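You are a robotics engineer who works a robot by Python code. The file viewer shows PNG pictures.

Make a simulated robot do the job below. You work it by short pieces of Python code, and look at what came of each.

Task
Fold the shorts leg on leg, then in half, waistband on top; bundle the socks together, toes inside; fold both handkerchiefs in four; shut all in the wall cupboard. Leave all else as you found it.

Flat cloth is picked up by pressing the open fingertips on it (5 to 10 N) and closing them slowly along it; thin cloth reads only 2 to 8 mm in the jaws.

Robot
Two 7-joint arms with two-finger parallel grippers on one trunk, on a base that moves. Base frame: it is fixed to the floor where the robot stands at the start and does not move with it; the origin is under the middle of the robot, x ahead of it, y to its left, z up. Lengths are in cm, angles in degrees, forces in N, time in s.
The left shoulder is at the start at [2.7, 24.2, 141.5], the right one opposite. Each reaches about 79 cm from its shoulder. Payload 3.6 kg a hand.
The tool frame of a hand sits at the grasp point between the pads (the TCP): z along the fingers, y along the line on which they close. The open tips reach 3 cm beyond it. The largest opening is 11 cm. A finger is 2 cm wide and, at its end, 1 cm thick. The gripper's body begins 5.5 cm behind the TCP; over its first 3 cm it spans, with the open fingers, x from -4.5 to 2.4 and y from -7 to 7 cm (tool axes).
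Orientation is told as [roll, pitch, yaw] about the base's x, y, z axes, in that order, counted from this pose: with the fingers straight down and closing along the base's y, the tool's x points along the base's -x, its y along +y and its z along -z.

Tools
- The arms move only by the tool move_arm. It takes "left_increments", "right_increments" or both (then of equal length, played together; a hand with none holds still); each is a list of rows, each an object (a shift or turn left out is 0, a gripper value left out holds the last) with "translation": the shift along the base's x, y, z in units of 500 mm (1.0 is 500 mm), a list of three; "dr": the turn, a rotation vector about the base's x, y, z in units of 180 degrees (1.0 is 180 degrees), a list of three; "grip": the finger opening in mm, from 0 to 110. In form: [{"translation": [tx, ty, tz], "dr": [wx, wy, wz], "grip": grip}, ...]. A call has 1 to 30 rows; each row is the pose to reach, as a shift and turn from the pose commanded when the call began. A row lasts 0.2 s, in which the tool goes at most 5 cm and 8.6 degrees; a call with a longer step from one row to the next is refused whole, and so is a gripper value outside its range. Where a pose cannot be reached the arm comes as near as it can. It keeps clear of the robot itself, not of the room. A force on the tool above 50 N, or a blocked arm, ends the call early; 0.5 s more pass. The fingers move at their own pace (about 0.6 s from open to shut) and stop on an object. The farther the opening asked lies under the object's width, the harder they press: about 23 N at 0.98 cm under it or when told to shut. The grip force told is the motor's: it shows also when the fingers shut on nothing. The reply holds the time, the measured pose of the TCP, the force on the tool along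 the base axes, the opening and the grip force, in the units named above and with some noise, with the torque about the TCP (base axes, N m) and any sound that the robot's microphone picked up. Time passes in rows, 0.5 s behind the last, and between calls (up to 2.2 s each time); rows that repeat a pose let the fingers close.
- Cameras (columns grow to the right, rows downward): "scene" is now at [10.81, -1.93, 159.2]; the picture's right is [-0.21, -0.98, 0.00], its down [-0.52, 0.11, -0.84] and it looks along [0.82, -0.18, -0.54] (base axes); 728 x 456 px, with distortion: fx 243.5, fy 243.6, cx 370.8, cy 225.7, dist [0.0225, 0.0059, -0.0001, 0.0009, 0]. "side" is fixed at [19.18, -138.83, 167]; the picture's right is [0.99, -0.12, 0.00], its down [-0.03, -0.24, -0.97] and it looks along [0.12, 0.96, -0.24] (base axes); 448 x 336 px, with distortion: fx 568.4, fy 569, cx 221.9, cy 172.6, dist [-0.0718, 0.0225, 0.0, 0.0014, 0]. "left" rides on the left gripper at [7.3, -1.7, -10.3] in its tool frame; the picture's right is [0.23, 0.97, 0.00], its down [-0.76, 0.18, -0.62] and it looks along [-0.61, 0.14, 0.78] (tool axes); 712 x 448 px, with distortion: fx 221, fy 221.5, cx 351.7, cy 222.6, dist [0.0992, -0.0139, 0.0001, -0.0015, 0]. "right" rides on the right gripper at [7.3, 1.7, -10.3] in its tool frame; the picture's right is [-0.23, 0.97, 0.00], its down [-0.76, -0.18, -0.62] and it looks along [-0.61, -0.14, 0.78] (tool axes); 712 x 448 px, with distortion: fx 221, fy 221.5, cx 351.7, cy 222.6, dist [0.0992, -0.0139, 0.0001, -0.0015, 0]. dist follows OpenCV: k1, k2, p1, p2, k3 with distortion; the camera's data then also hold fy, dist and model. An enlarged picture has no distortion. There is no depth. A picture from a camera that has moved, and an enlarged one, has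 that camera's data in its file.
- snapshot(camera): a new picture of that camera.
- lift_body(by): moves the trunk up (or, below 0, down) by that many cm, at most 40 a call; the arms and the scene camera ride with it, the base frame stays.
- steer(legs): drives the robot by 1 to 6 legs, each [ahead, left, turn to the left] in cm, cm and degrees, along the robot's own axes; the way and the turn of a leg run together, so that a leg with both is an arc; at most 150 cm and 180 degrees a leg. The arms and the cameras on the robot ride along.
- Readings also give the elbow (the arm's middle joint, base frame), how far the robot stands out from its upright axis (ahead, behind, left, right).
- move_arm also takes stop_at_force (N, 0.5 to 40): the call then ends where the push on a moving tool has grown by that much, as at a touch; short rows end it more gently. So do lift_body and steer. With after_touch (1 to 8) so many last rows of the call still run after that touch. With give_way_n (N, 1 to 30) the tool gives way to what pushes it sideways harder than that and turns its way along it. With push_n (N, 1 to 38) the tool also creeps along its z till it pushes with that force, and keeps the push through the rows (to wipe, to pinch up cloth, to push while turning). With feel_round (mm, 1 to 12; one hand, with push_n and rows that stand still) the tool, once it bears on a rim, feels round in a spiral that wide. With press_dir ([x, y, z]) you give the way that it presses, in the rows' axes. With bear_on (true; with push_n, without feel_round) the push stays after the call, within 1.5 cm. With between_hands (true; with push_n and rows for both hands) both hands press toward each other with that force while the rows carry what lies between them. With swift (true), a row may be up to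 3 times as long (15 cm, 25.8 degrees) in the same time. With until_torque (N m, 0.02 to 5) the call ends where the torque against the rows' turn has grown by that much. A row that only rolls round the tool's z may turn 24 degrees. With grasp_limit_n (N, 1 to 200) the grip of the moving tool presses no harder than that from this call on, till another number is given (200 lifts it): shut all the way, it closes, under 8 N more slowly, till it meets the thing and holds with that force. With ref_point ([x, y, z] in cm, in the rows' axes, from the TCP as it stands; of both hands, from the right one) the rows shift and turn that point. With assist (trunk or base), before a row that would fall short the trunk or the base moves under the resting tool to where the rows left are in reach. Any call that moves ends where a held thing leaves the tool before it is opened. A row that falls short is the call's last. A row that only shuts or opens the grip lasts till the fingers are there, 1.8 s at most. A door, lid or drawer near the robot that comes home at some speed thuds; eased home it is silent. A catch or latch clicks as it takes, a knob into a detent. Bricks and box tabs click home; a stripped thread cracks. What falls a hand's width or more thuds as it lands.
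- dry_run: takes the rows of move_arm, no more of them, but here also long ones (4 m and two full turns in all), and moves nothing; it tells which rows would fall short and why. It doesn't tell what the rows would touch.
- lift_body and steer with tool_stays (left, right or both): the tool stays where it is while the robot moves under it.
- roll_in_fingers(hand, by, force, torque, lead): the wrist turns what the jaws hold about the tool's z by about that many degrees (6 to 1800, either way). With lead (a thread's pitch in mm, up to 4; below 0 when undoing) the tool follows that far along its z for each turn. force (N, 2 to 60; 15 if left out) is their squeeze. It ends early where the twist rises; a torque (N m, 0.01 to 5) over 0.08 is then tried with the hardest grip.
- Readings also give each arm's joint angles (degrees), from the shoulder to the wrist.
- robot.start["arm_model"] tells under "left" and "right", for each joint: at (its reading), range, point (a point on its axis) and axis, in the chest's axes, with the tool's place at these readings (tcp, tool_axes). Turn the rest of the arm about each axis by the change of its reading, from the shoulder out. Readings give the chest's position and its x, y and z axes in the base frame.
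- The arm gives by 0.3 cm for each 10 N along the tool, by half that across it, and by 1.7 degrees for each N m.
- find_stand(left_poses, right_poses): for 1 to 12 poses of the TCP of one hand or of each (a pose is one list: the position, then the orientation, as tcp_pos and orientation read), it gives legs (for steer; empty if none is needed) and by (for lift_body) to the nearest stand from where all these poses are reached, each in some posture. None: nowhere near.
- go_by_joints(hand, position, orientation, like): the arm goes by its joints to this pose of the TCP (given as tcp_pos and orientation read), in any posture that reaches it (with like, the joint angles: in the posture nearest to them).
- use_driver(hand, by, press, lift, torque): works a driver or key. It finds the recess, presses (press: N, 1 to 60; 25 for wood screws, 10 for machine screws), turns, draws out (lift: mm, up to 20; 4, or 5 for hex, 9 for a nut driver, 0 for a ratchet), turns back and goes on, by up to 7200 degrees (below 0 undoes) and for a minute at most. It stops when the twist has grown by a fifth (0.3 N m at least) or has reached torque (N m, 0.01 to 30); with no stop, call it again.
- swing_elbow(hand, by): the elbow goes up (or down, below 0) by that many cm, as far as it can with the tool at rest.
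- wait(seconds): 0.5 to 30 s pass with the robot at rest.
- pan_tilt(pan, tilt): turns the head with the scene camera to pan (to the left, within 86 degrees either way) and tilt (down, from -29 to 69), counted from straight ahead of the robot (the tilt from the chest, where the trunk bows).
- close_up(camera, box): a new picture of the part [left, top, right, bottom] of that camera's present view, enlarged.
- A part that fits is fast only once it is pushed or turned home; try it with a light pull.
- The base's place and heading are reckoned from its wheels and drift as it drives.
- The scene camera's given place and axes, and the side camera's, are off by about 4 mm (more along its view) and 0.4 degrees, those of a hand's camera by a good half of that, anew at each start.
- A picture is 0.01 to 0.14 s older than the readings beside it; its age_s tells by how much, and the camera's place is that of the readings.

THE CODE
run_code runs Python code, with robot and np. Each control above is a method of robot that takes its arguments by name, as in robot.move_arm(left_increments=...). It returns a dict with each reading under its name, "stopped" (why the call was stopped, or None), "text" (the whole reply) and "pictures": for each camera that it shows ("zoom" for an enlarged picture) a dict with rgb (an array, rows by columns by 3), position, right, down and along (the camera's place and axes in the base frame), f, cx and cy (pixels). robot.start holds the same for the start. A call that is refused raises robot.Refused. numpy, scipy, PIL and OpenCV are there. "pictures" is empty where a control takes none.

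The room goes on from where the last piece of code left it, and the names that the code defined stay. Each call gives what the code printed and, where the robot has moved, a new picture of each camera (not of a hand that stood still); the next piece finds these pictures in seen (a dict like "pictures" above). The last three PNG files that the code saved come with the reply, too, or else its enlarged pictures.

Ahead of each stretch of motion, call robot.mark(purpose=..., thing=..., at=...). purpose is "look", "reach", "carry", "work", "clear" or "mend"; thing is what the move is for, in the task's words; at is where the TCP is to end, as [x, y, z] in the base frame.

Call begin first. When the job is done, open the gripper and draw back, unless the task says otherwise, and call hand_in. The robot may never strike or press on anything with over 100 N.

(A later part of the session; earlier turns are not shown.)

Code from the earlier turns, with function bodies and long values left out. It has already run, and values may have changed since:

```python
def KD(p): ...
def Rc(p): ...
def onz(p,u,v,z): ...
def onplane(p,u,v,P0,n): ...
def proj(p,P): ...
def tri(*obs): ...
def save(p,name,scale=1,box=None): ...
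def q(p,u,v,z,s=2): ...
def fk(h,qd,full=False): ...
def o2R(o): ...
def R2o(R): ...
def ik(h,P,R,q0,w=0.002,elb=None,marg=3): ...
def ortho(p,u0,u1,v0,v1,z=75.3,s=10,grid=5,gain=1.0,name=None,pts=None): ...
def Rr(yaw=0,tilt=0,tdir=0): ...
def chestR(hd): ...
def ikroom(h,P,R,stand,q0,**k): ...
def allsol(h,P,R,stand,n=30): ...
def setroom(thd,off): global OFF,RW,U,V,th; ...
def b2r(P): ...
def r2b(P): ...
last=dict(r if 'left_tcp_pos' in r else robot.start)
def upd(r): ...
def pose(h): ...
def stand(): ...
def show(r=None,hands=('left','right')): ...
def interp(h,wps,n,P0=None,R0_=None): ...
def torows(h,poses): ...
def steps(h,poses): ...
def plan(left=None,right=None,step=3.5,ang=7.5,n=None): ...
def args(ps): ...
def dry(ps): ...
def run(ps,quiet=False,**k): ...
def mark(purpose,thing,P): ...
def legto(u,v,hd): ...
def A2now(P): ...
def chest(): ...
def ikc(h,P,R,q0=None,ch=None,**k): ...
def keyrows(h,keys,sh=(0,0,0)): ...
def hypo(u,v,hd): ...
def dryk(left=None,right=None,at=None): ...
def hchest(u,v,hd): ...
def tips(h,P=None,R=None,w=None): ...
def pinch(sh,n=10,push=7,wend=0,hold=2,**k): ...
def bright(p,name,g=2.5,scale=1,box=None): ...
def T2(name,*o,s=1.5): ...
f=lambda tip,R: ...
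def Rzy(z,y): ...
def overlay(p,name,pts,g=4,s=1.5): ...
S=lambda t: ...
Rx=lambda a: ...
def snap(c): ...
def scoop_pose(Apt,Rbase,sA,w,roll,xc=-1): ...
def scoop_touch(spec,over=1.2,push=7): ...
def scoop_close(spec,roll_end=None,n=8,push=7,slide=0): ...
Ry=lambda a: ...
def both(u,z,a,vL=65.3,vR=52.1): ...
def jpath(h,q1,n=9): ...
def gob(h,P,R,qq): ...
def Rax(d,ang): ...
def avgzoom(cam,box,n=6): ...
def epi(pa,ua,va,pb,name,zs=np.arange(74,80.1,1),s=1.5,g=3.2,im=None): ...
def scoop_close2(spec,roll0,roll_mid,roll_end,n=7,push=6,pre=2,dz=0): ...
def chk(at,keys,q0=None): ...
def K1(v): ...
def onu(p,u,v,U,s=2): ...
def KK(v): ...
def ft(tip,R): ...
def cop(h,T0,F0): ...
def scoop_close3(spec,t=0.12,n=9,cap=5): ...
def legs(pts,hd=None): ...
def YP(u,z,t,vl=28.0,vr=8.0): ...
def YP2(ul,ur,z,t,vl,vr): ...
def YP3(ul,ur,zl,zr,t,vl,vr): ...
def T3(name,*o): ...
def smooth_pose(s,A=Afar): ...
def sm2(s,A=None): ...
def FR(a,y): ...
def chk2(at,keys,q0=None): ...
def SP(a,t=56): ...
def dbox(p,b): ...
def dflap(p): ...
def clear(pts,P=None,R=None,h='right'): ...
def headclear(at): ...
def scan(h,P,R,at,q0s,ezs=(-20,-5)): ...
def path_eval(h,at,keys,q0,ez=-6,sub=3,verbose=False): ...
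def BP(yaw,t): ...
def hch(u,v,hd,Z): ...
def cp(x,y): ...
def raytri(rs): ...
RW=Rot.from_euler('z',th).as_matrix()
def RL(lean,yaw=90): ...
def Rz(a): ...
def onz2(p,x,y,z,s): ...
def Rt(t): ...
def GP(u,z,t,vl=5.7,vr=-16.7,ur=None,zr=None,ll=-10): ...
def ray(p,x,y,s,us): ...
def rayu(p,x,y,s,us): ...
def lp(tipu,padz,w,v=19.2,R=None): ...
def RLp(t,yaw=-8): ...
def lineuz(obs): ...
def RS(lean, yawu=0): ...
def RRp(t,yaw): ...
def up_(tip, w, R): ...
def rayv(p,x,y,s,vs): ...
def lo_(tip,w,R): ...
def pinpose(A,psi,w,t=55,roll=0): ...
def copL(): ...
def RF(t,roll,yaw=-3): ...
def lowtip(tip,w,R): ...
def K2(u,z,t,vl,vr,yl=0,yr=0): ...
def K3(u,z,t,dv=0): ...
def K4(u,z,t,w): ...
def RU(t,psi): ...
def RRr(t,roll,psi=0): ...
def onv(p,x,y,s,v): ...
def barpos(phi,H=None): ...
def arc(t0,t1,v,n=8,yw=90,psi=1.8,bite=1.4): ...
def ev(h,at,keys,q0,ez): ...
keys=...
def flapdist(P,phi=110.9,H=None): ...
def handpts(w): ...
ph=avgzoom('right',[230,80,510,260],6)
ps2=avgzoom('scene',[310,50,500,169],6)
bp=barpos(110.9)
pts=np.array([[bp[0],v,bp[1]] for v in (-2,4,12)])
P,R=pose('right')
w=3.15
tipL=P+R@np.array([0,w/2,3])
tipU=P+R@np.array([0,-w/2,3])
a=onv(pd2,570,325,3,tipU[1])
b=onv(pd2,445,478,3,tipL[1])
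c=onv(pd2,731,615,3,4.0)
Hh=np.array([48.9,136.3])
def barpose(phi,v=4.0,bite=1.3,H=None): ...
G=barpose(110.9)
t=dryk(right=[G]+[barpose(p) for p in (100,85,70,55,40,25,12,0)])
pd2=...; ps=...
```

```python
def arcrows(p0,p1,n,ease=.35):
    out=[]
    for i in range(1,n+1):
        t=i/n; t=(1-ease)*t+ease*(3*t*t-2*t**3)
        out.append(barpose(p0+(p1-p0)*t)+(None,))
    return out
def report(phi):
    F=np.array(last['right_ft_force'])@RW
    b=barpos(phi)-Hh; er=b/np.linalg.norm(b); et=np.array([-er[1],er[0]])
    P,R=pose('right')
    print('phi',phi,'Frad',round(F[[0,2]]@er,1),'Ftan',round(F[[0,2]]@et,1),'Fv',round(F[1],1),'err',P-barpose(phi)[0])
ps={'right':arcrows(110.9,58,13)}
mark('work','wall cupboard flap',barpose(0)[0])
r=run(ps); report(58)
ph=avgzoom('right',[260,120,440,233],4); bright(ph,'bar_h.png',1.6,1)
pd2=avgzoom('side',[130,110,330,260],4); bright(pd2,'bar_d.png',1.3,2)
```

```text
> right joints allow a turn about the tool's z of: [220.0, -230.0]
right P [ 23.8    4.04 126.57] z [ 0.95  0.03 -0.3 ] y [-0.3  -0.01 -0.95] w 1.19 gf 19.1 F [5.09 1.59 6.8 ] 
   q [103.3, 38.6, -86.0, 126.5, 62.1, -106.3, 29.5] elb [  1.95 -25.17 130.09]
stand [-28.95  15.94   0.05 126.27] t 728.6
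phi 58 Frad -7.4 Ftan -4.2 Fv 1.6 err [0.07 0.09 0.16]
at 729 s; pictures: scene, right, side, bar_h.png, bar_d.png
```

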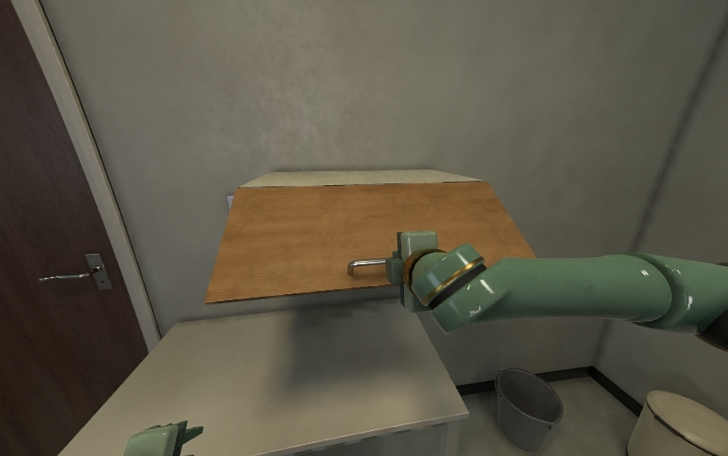

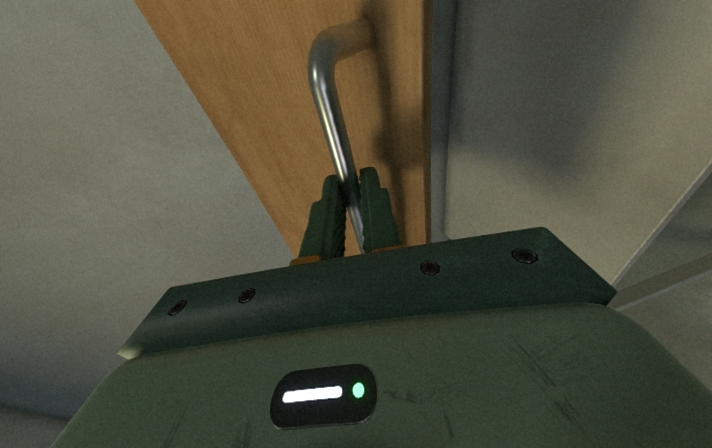

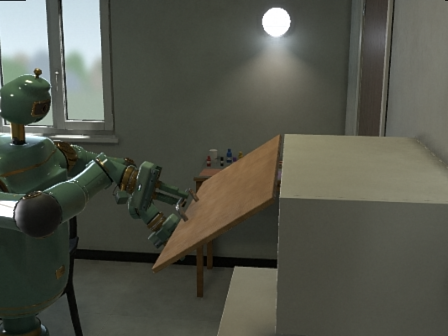

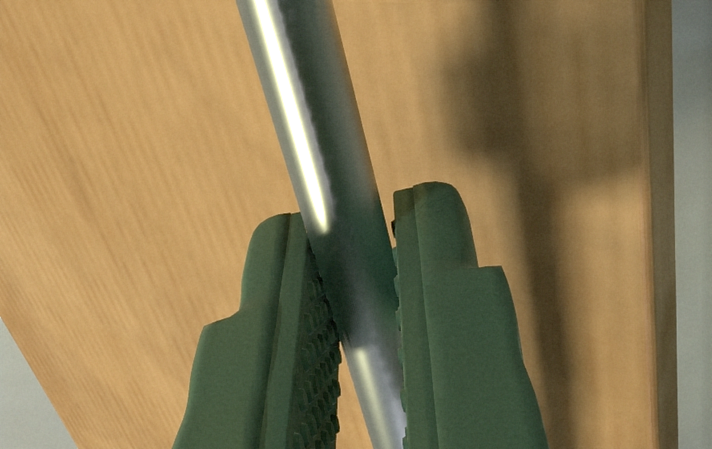

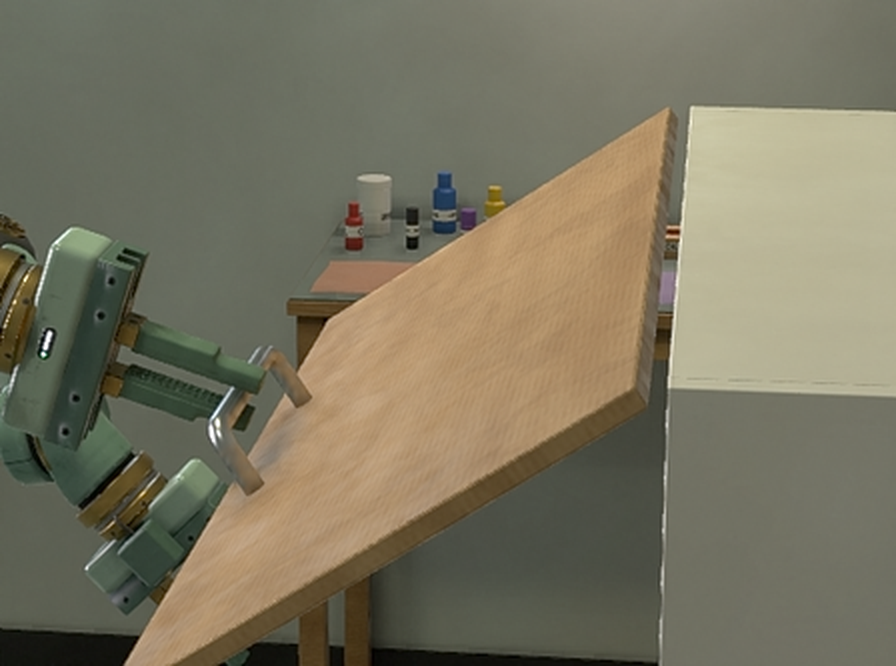

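```python
Hh=Hh+np.array([0.1,0.25])
r=run({'right':arcrows(58,6,14,ease=.5)}); report(6)
pd2=avgzoom('side',[210,170,310,320],4); bright(pd2,'bar_d.png',1.5,3)
```

```text
> right joints allow a turn about the tool's z of: [250.0, -250.0]
right P [ 40.4    4.55 111.89] z [0.99 0.05 0.1 ] y [ 0.1  0.  -1. ] w 1.19 gf 19.3 F [-4.63  9.8  13.  ] 
   q [83.5, 24.1, -102.4, 80.1, -6.5, -70.3, 44.3] elb [  4.99 -18.16 119.51]
stand [-28.95  15.94   0.05 126.24] t 731.7
phi 6 Frad -11.5 Ftan -7.7 Fv 9.8 err [-0.61  0.6   0.48]
at 732 s; pictures: scene, right, side, bar_d.png
```

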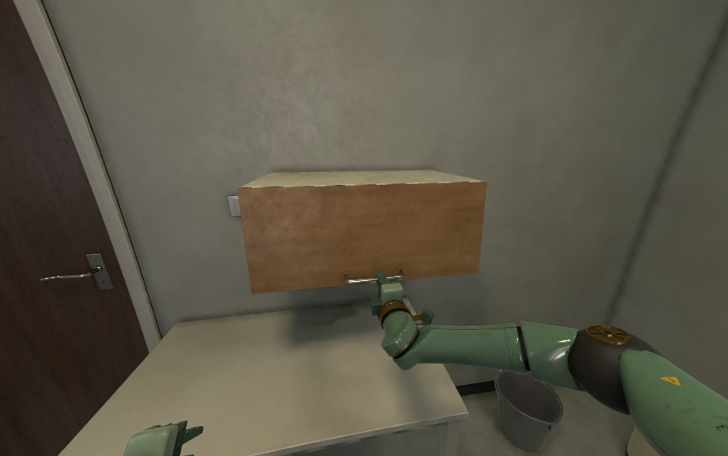

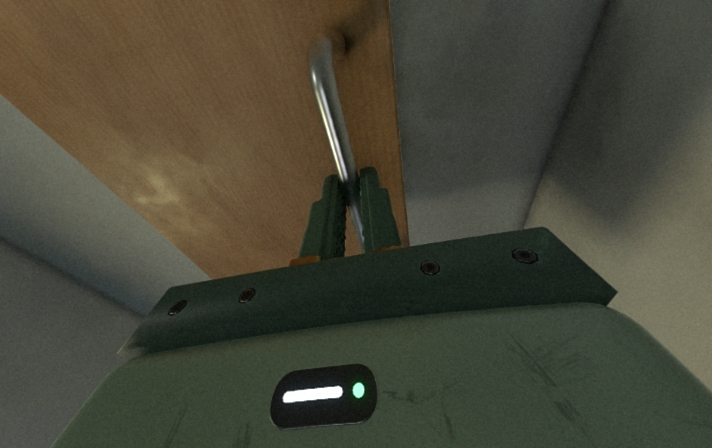

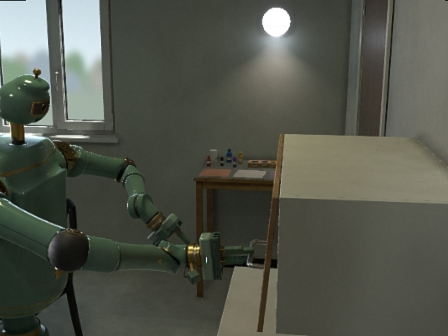

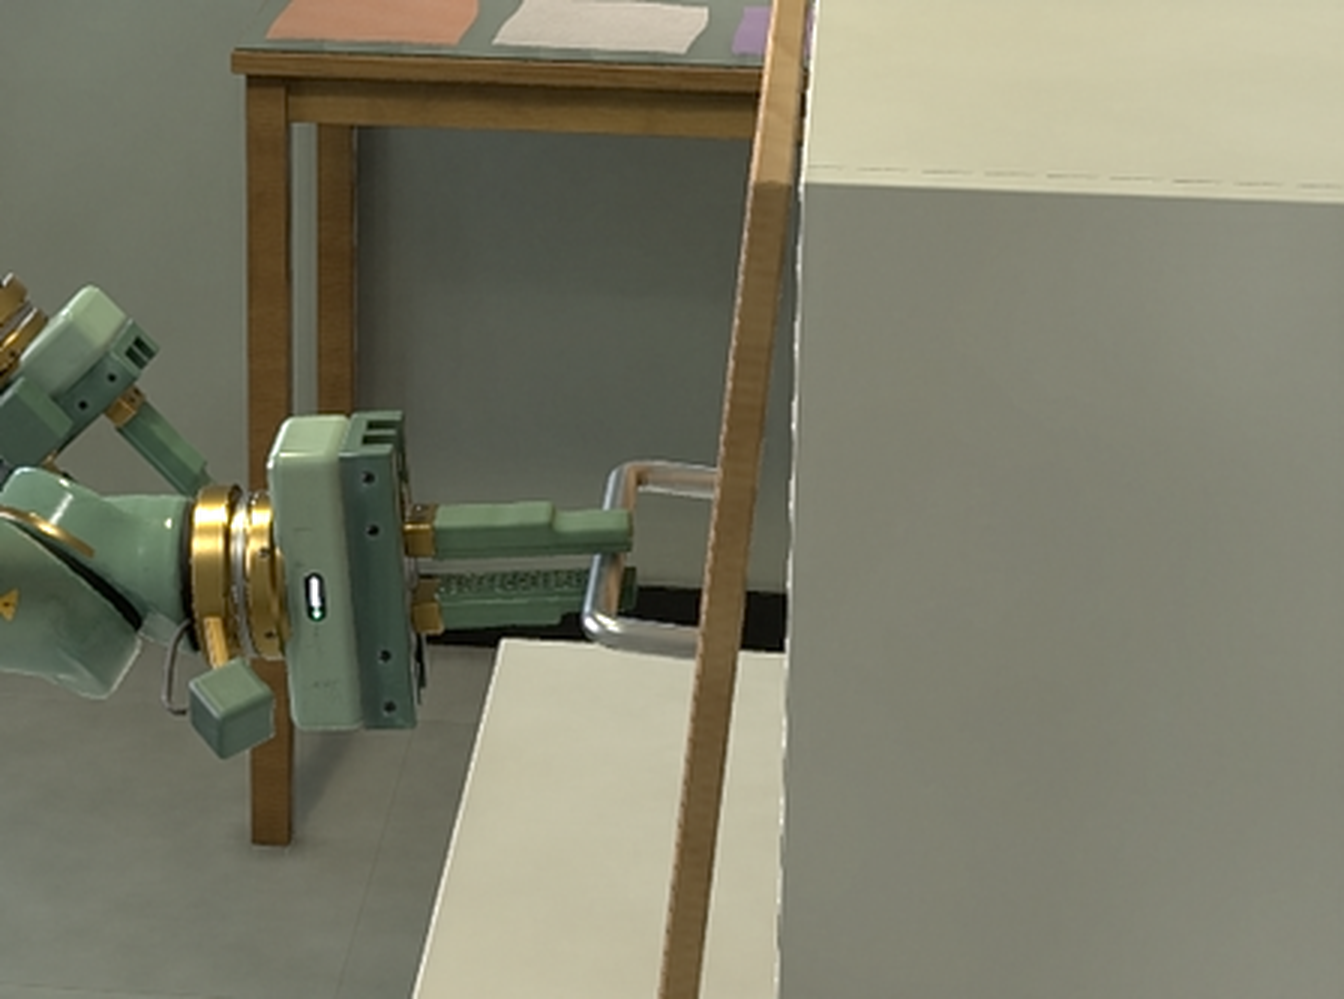

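```python
rows=[]
for i in range(1,9):
    du=3.2*i/8; k=min(i/3,1)
    rows.append({'translation':(RW@np.array([du,0.55*k+0.03*du,0.45*k-0.17*du])/50).tolist(),'dr':(RW@np.array([0,-2.0*i/8,0])/180).tolist()})
r=upd(robot.move_arm(right_increments=rows,stop_at_force=12)); show(r,('right',))
pd2=avgzoom('side',[220,186,330,336],4); bright(pd2,'bar_d.png',1.5,3)
```

```text
STOPPED: stopped in row 8 (right hand): the force on the tool changed by as much as was asked; the commanded pose now lies on the row's line, as far along as the tool got
  > right joints allow a turn about the tool's z of: [250.0, -250.0]
  > stopped in row 8 (right hand): the force on the tool changed by as much as was asked; the commanded pose now lies on the row's line, as far along as the tool got
right P [ 42.68   4.64 111.47] z [0.99 0.04 0.11] y [ 0.11  0.   -0.99] w 1.19 gf 19.4 F [-1.22 -0.54  7.  ] 
   q [83.3, 20.2, -103.4, 71.7, -9.3, -67.1, 47.0] elb [  5.51 -16.14 119.41]
stand [-28.92  15.93   0.05 126.31] t 733.8
at 734 s; pictures: scene, right, side, bar_d.png
```

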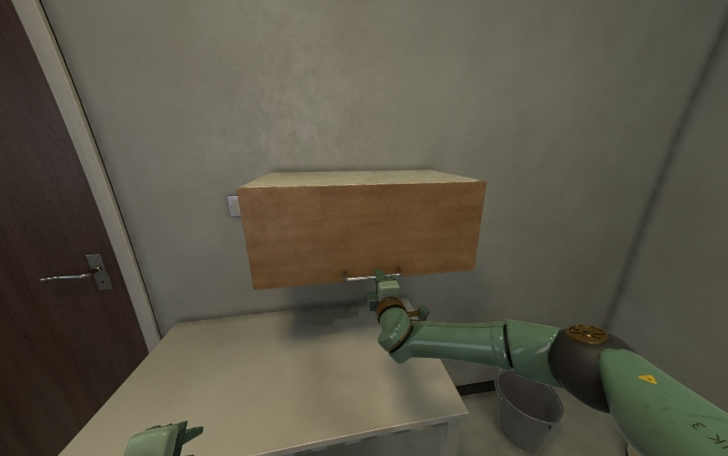

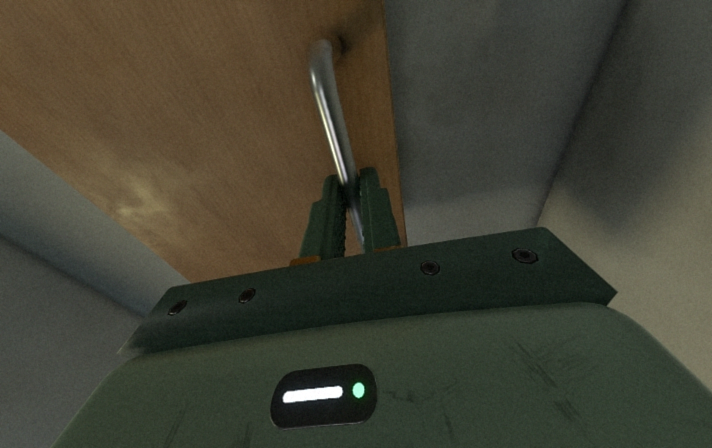

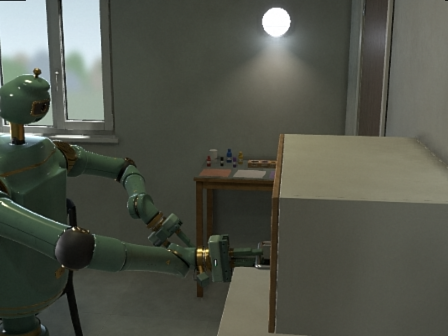

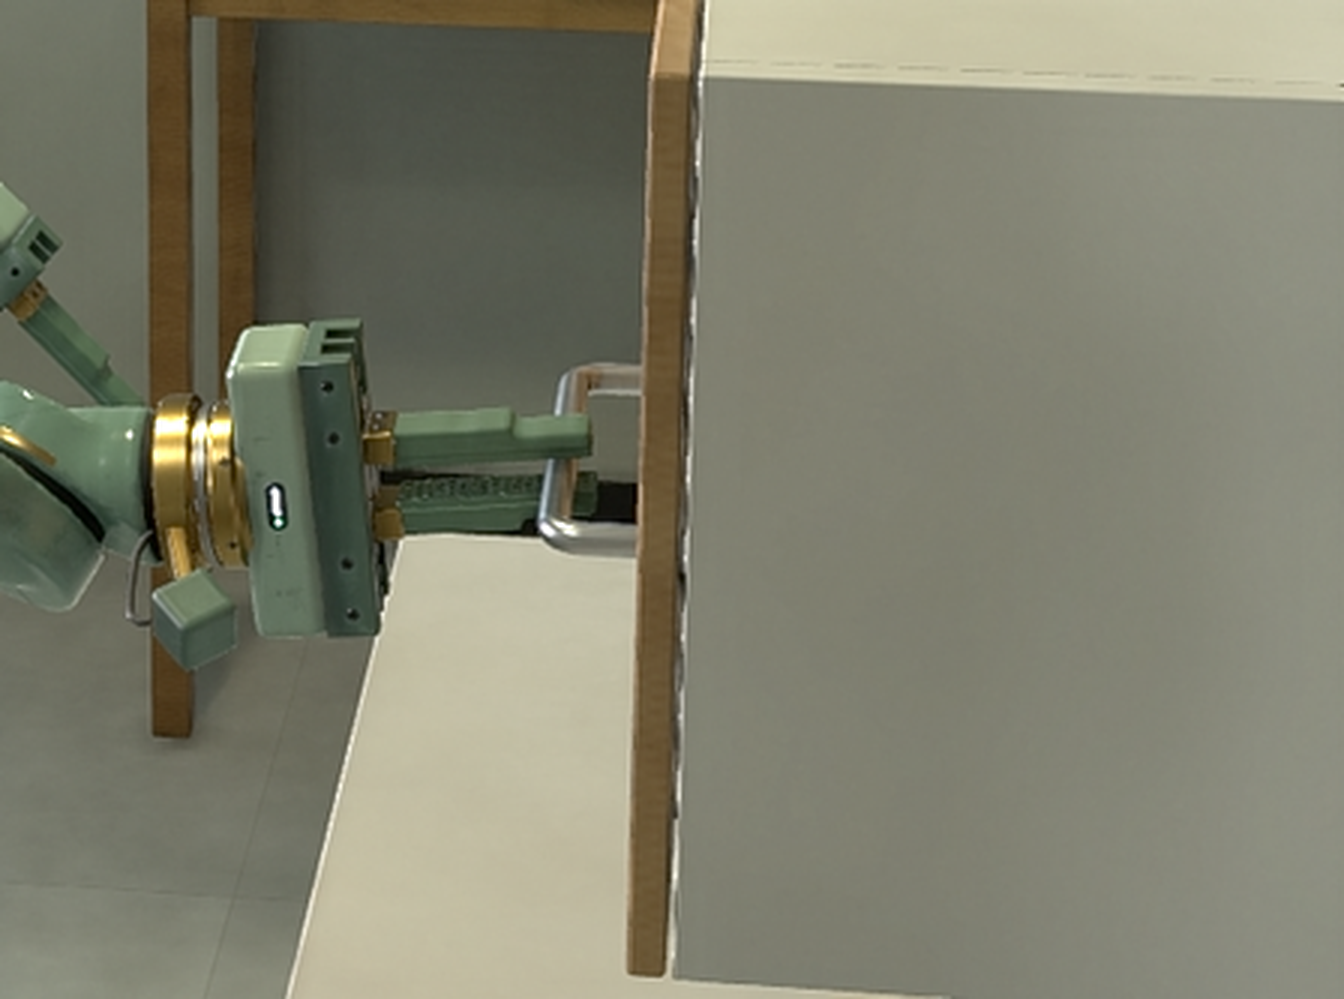

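```python
P,R=pose('right')
End=P+np.array([-16,-3,-3.])
mark('clear','wall cupboard flap',End)
ps={'right':[(P,R,45),(P,R,45),(P-0.8*R[:,2],R,45),(P-2.8*R[:,2],R,45)]}
A=P-2.8*R[:,2]
for t in (.22,.46,.7,.9,1.):
    ps['right'].append((A+(End-A)*np.array([t,t*t,t*t]),R,45))
r=run(ps)
r=upd(robot.wait(seconds=2))
pd2=avgzoom('side',[220,186,330,336],6); bright(pd2,'shut_d.png',1.5,3)
ps3=avgzoom('scene',[215,140,515,328],6); bright(ps3,'shut_s.png',1.6,2)
```

```text
> right joints allow a turn about the tool's z of: [230.0, -260.0]
right P [ 26.75   1.43 108.38] z [0.99 0.03 0.11] y [ 0.11 -0.   -0.99] w 4.48 gf 0.0 F [-0.17  0.37  0.2 ] 
   q [72.4, 38.9, -101.2, 111.9, -8.1, -95.1, 46.0] elb [ -0.16 -25.37 115.5 ]
stand [-28.95  15.94   0.05 126.24] t 737.2
at 739 s; pictures: scene, right, side, shut_d.png, shut_s.png
```

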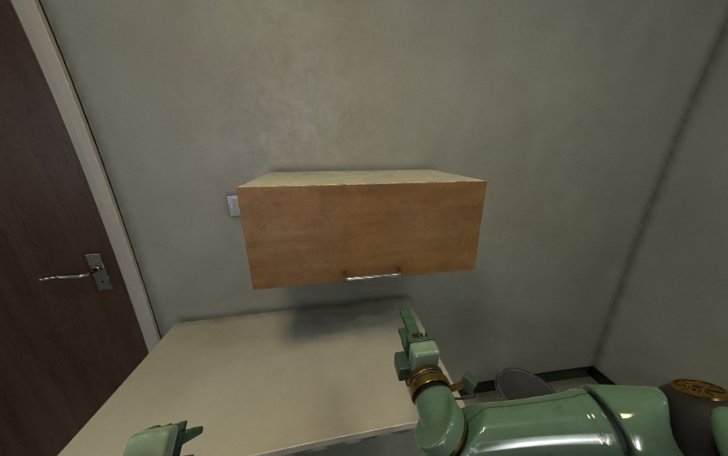

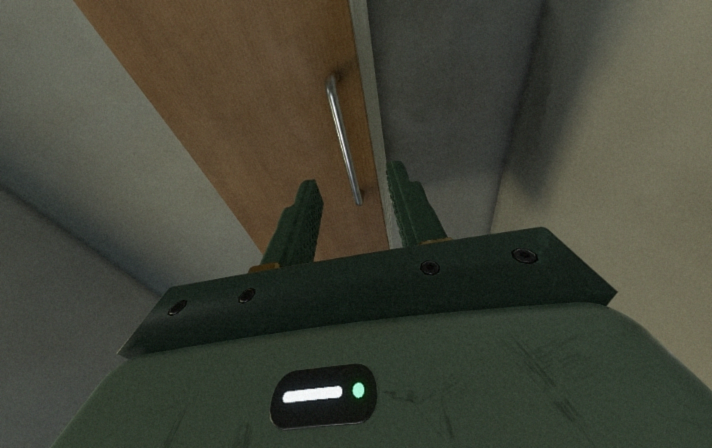

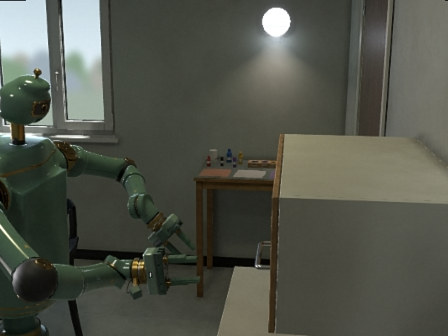

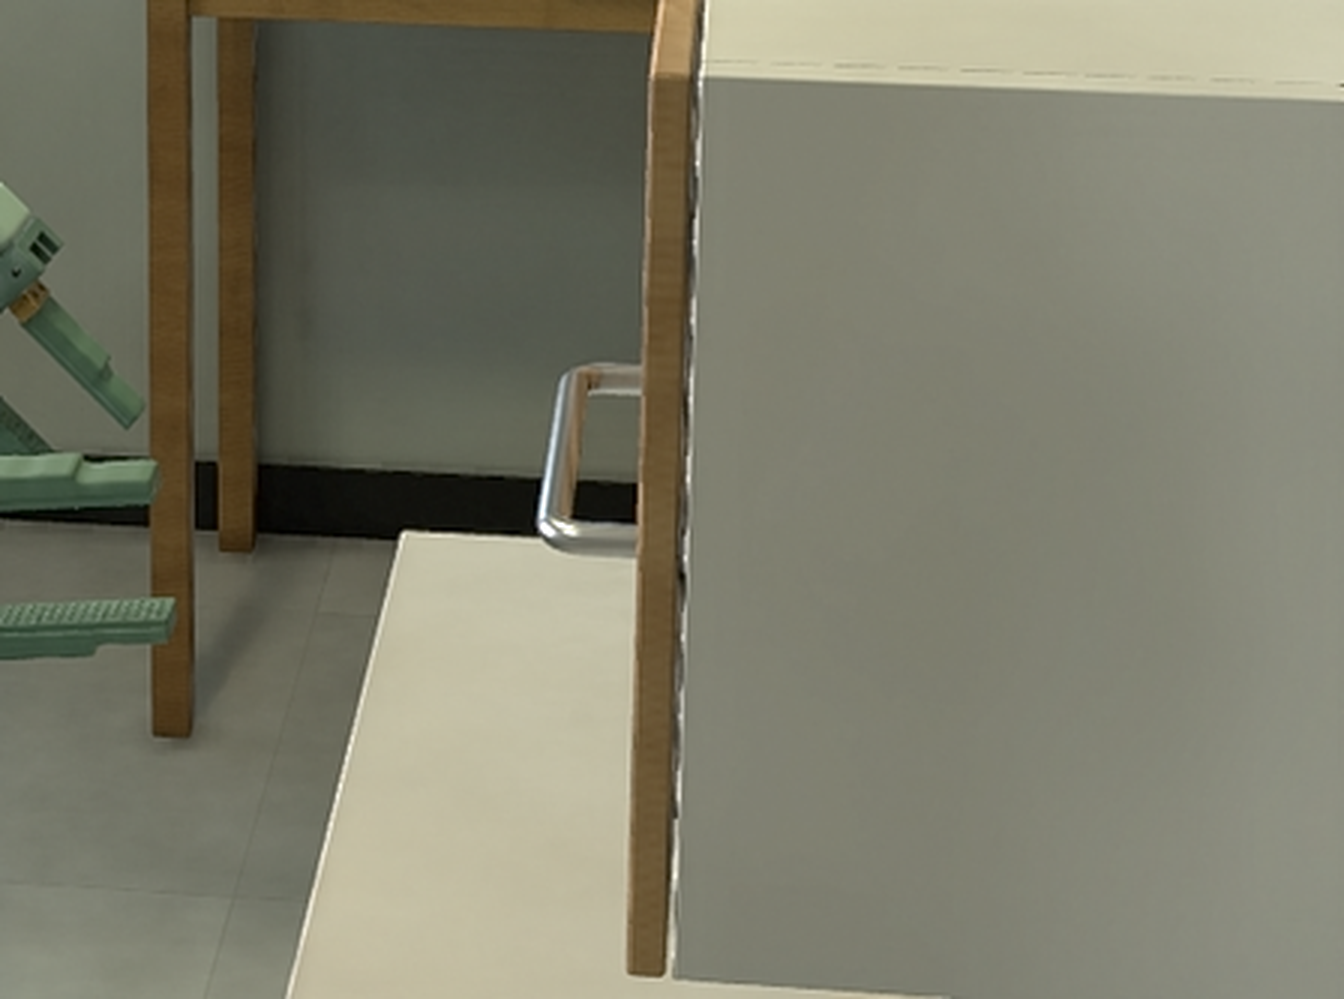

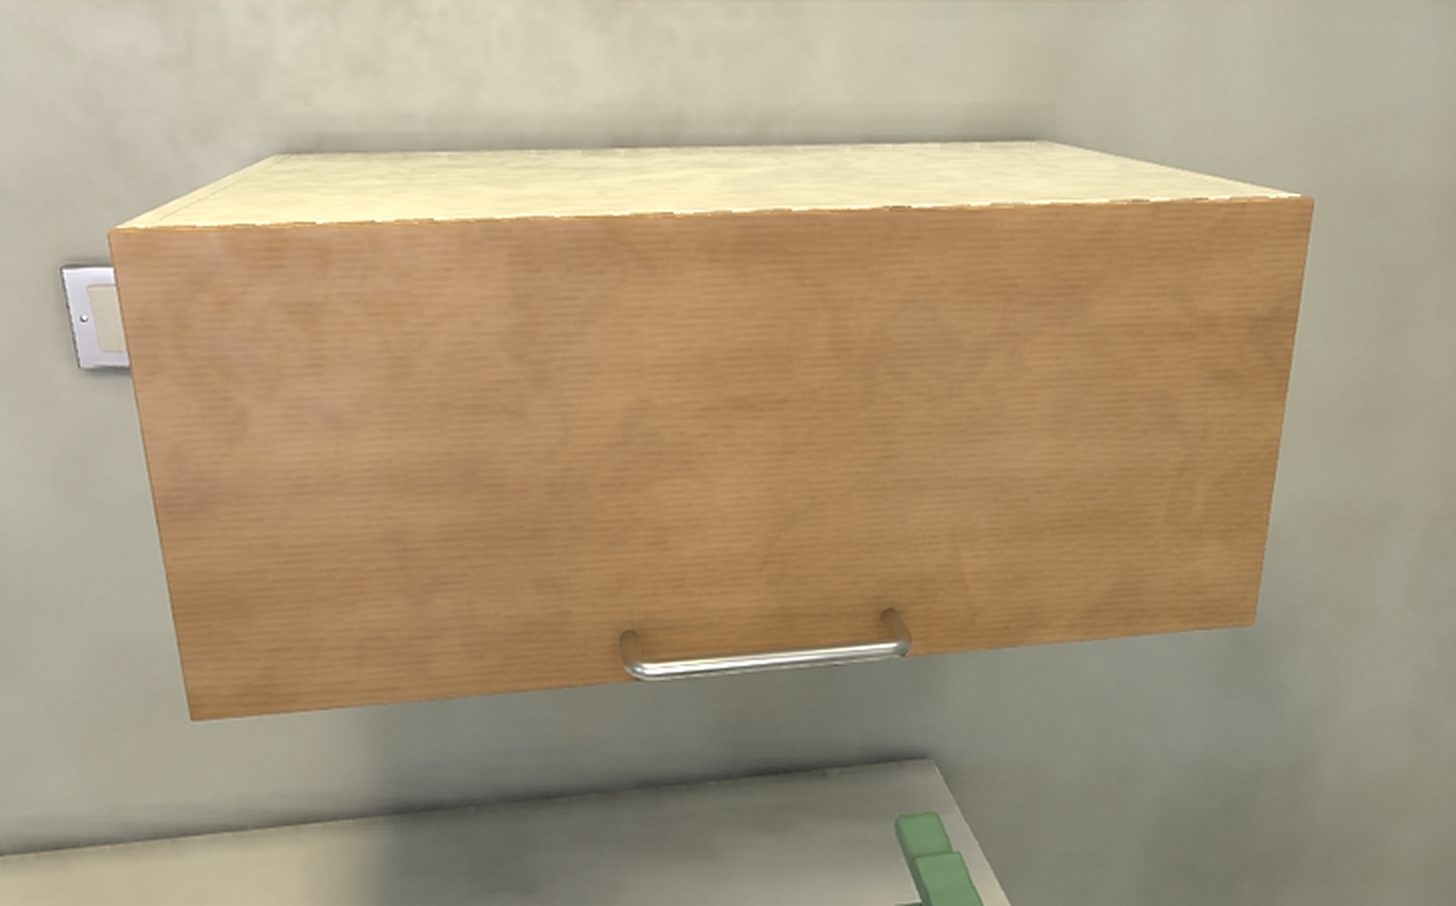

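Request:
hand_in()

```text
Handed in.
```

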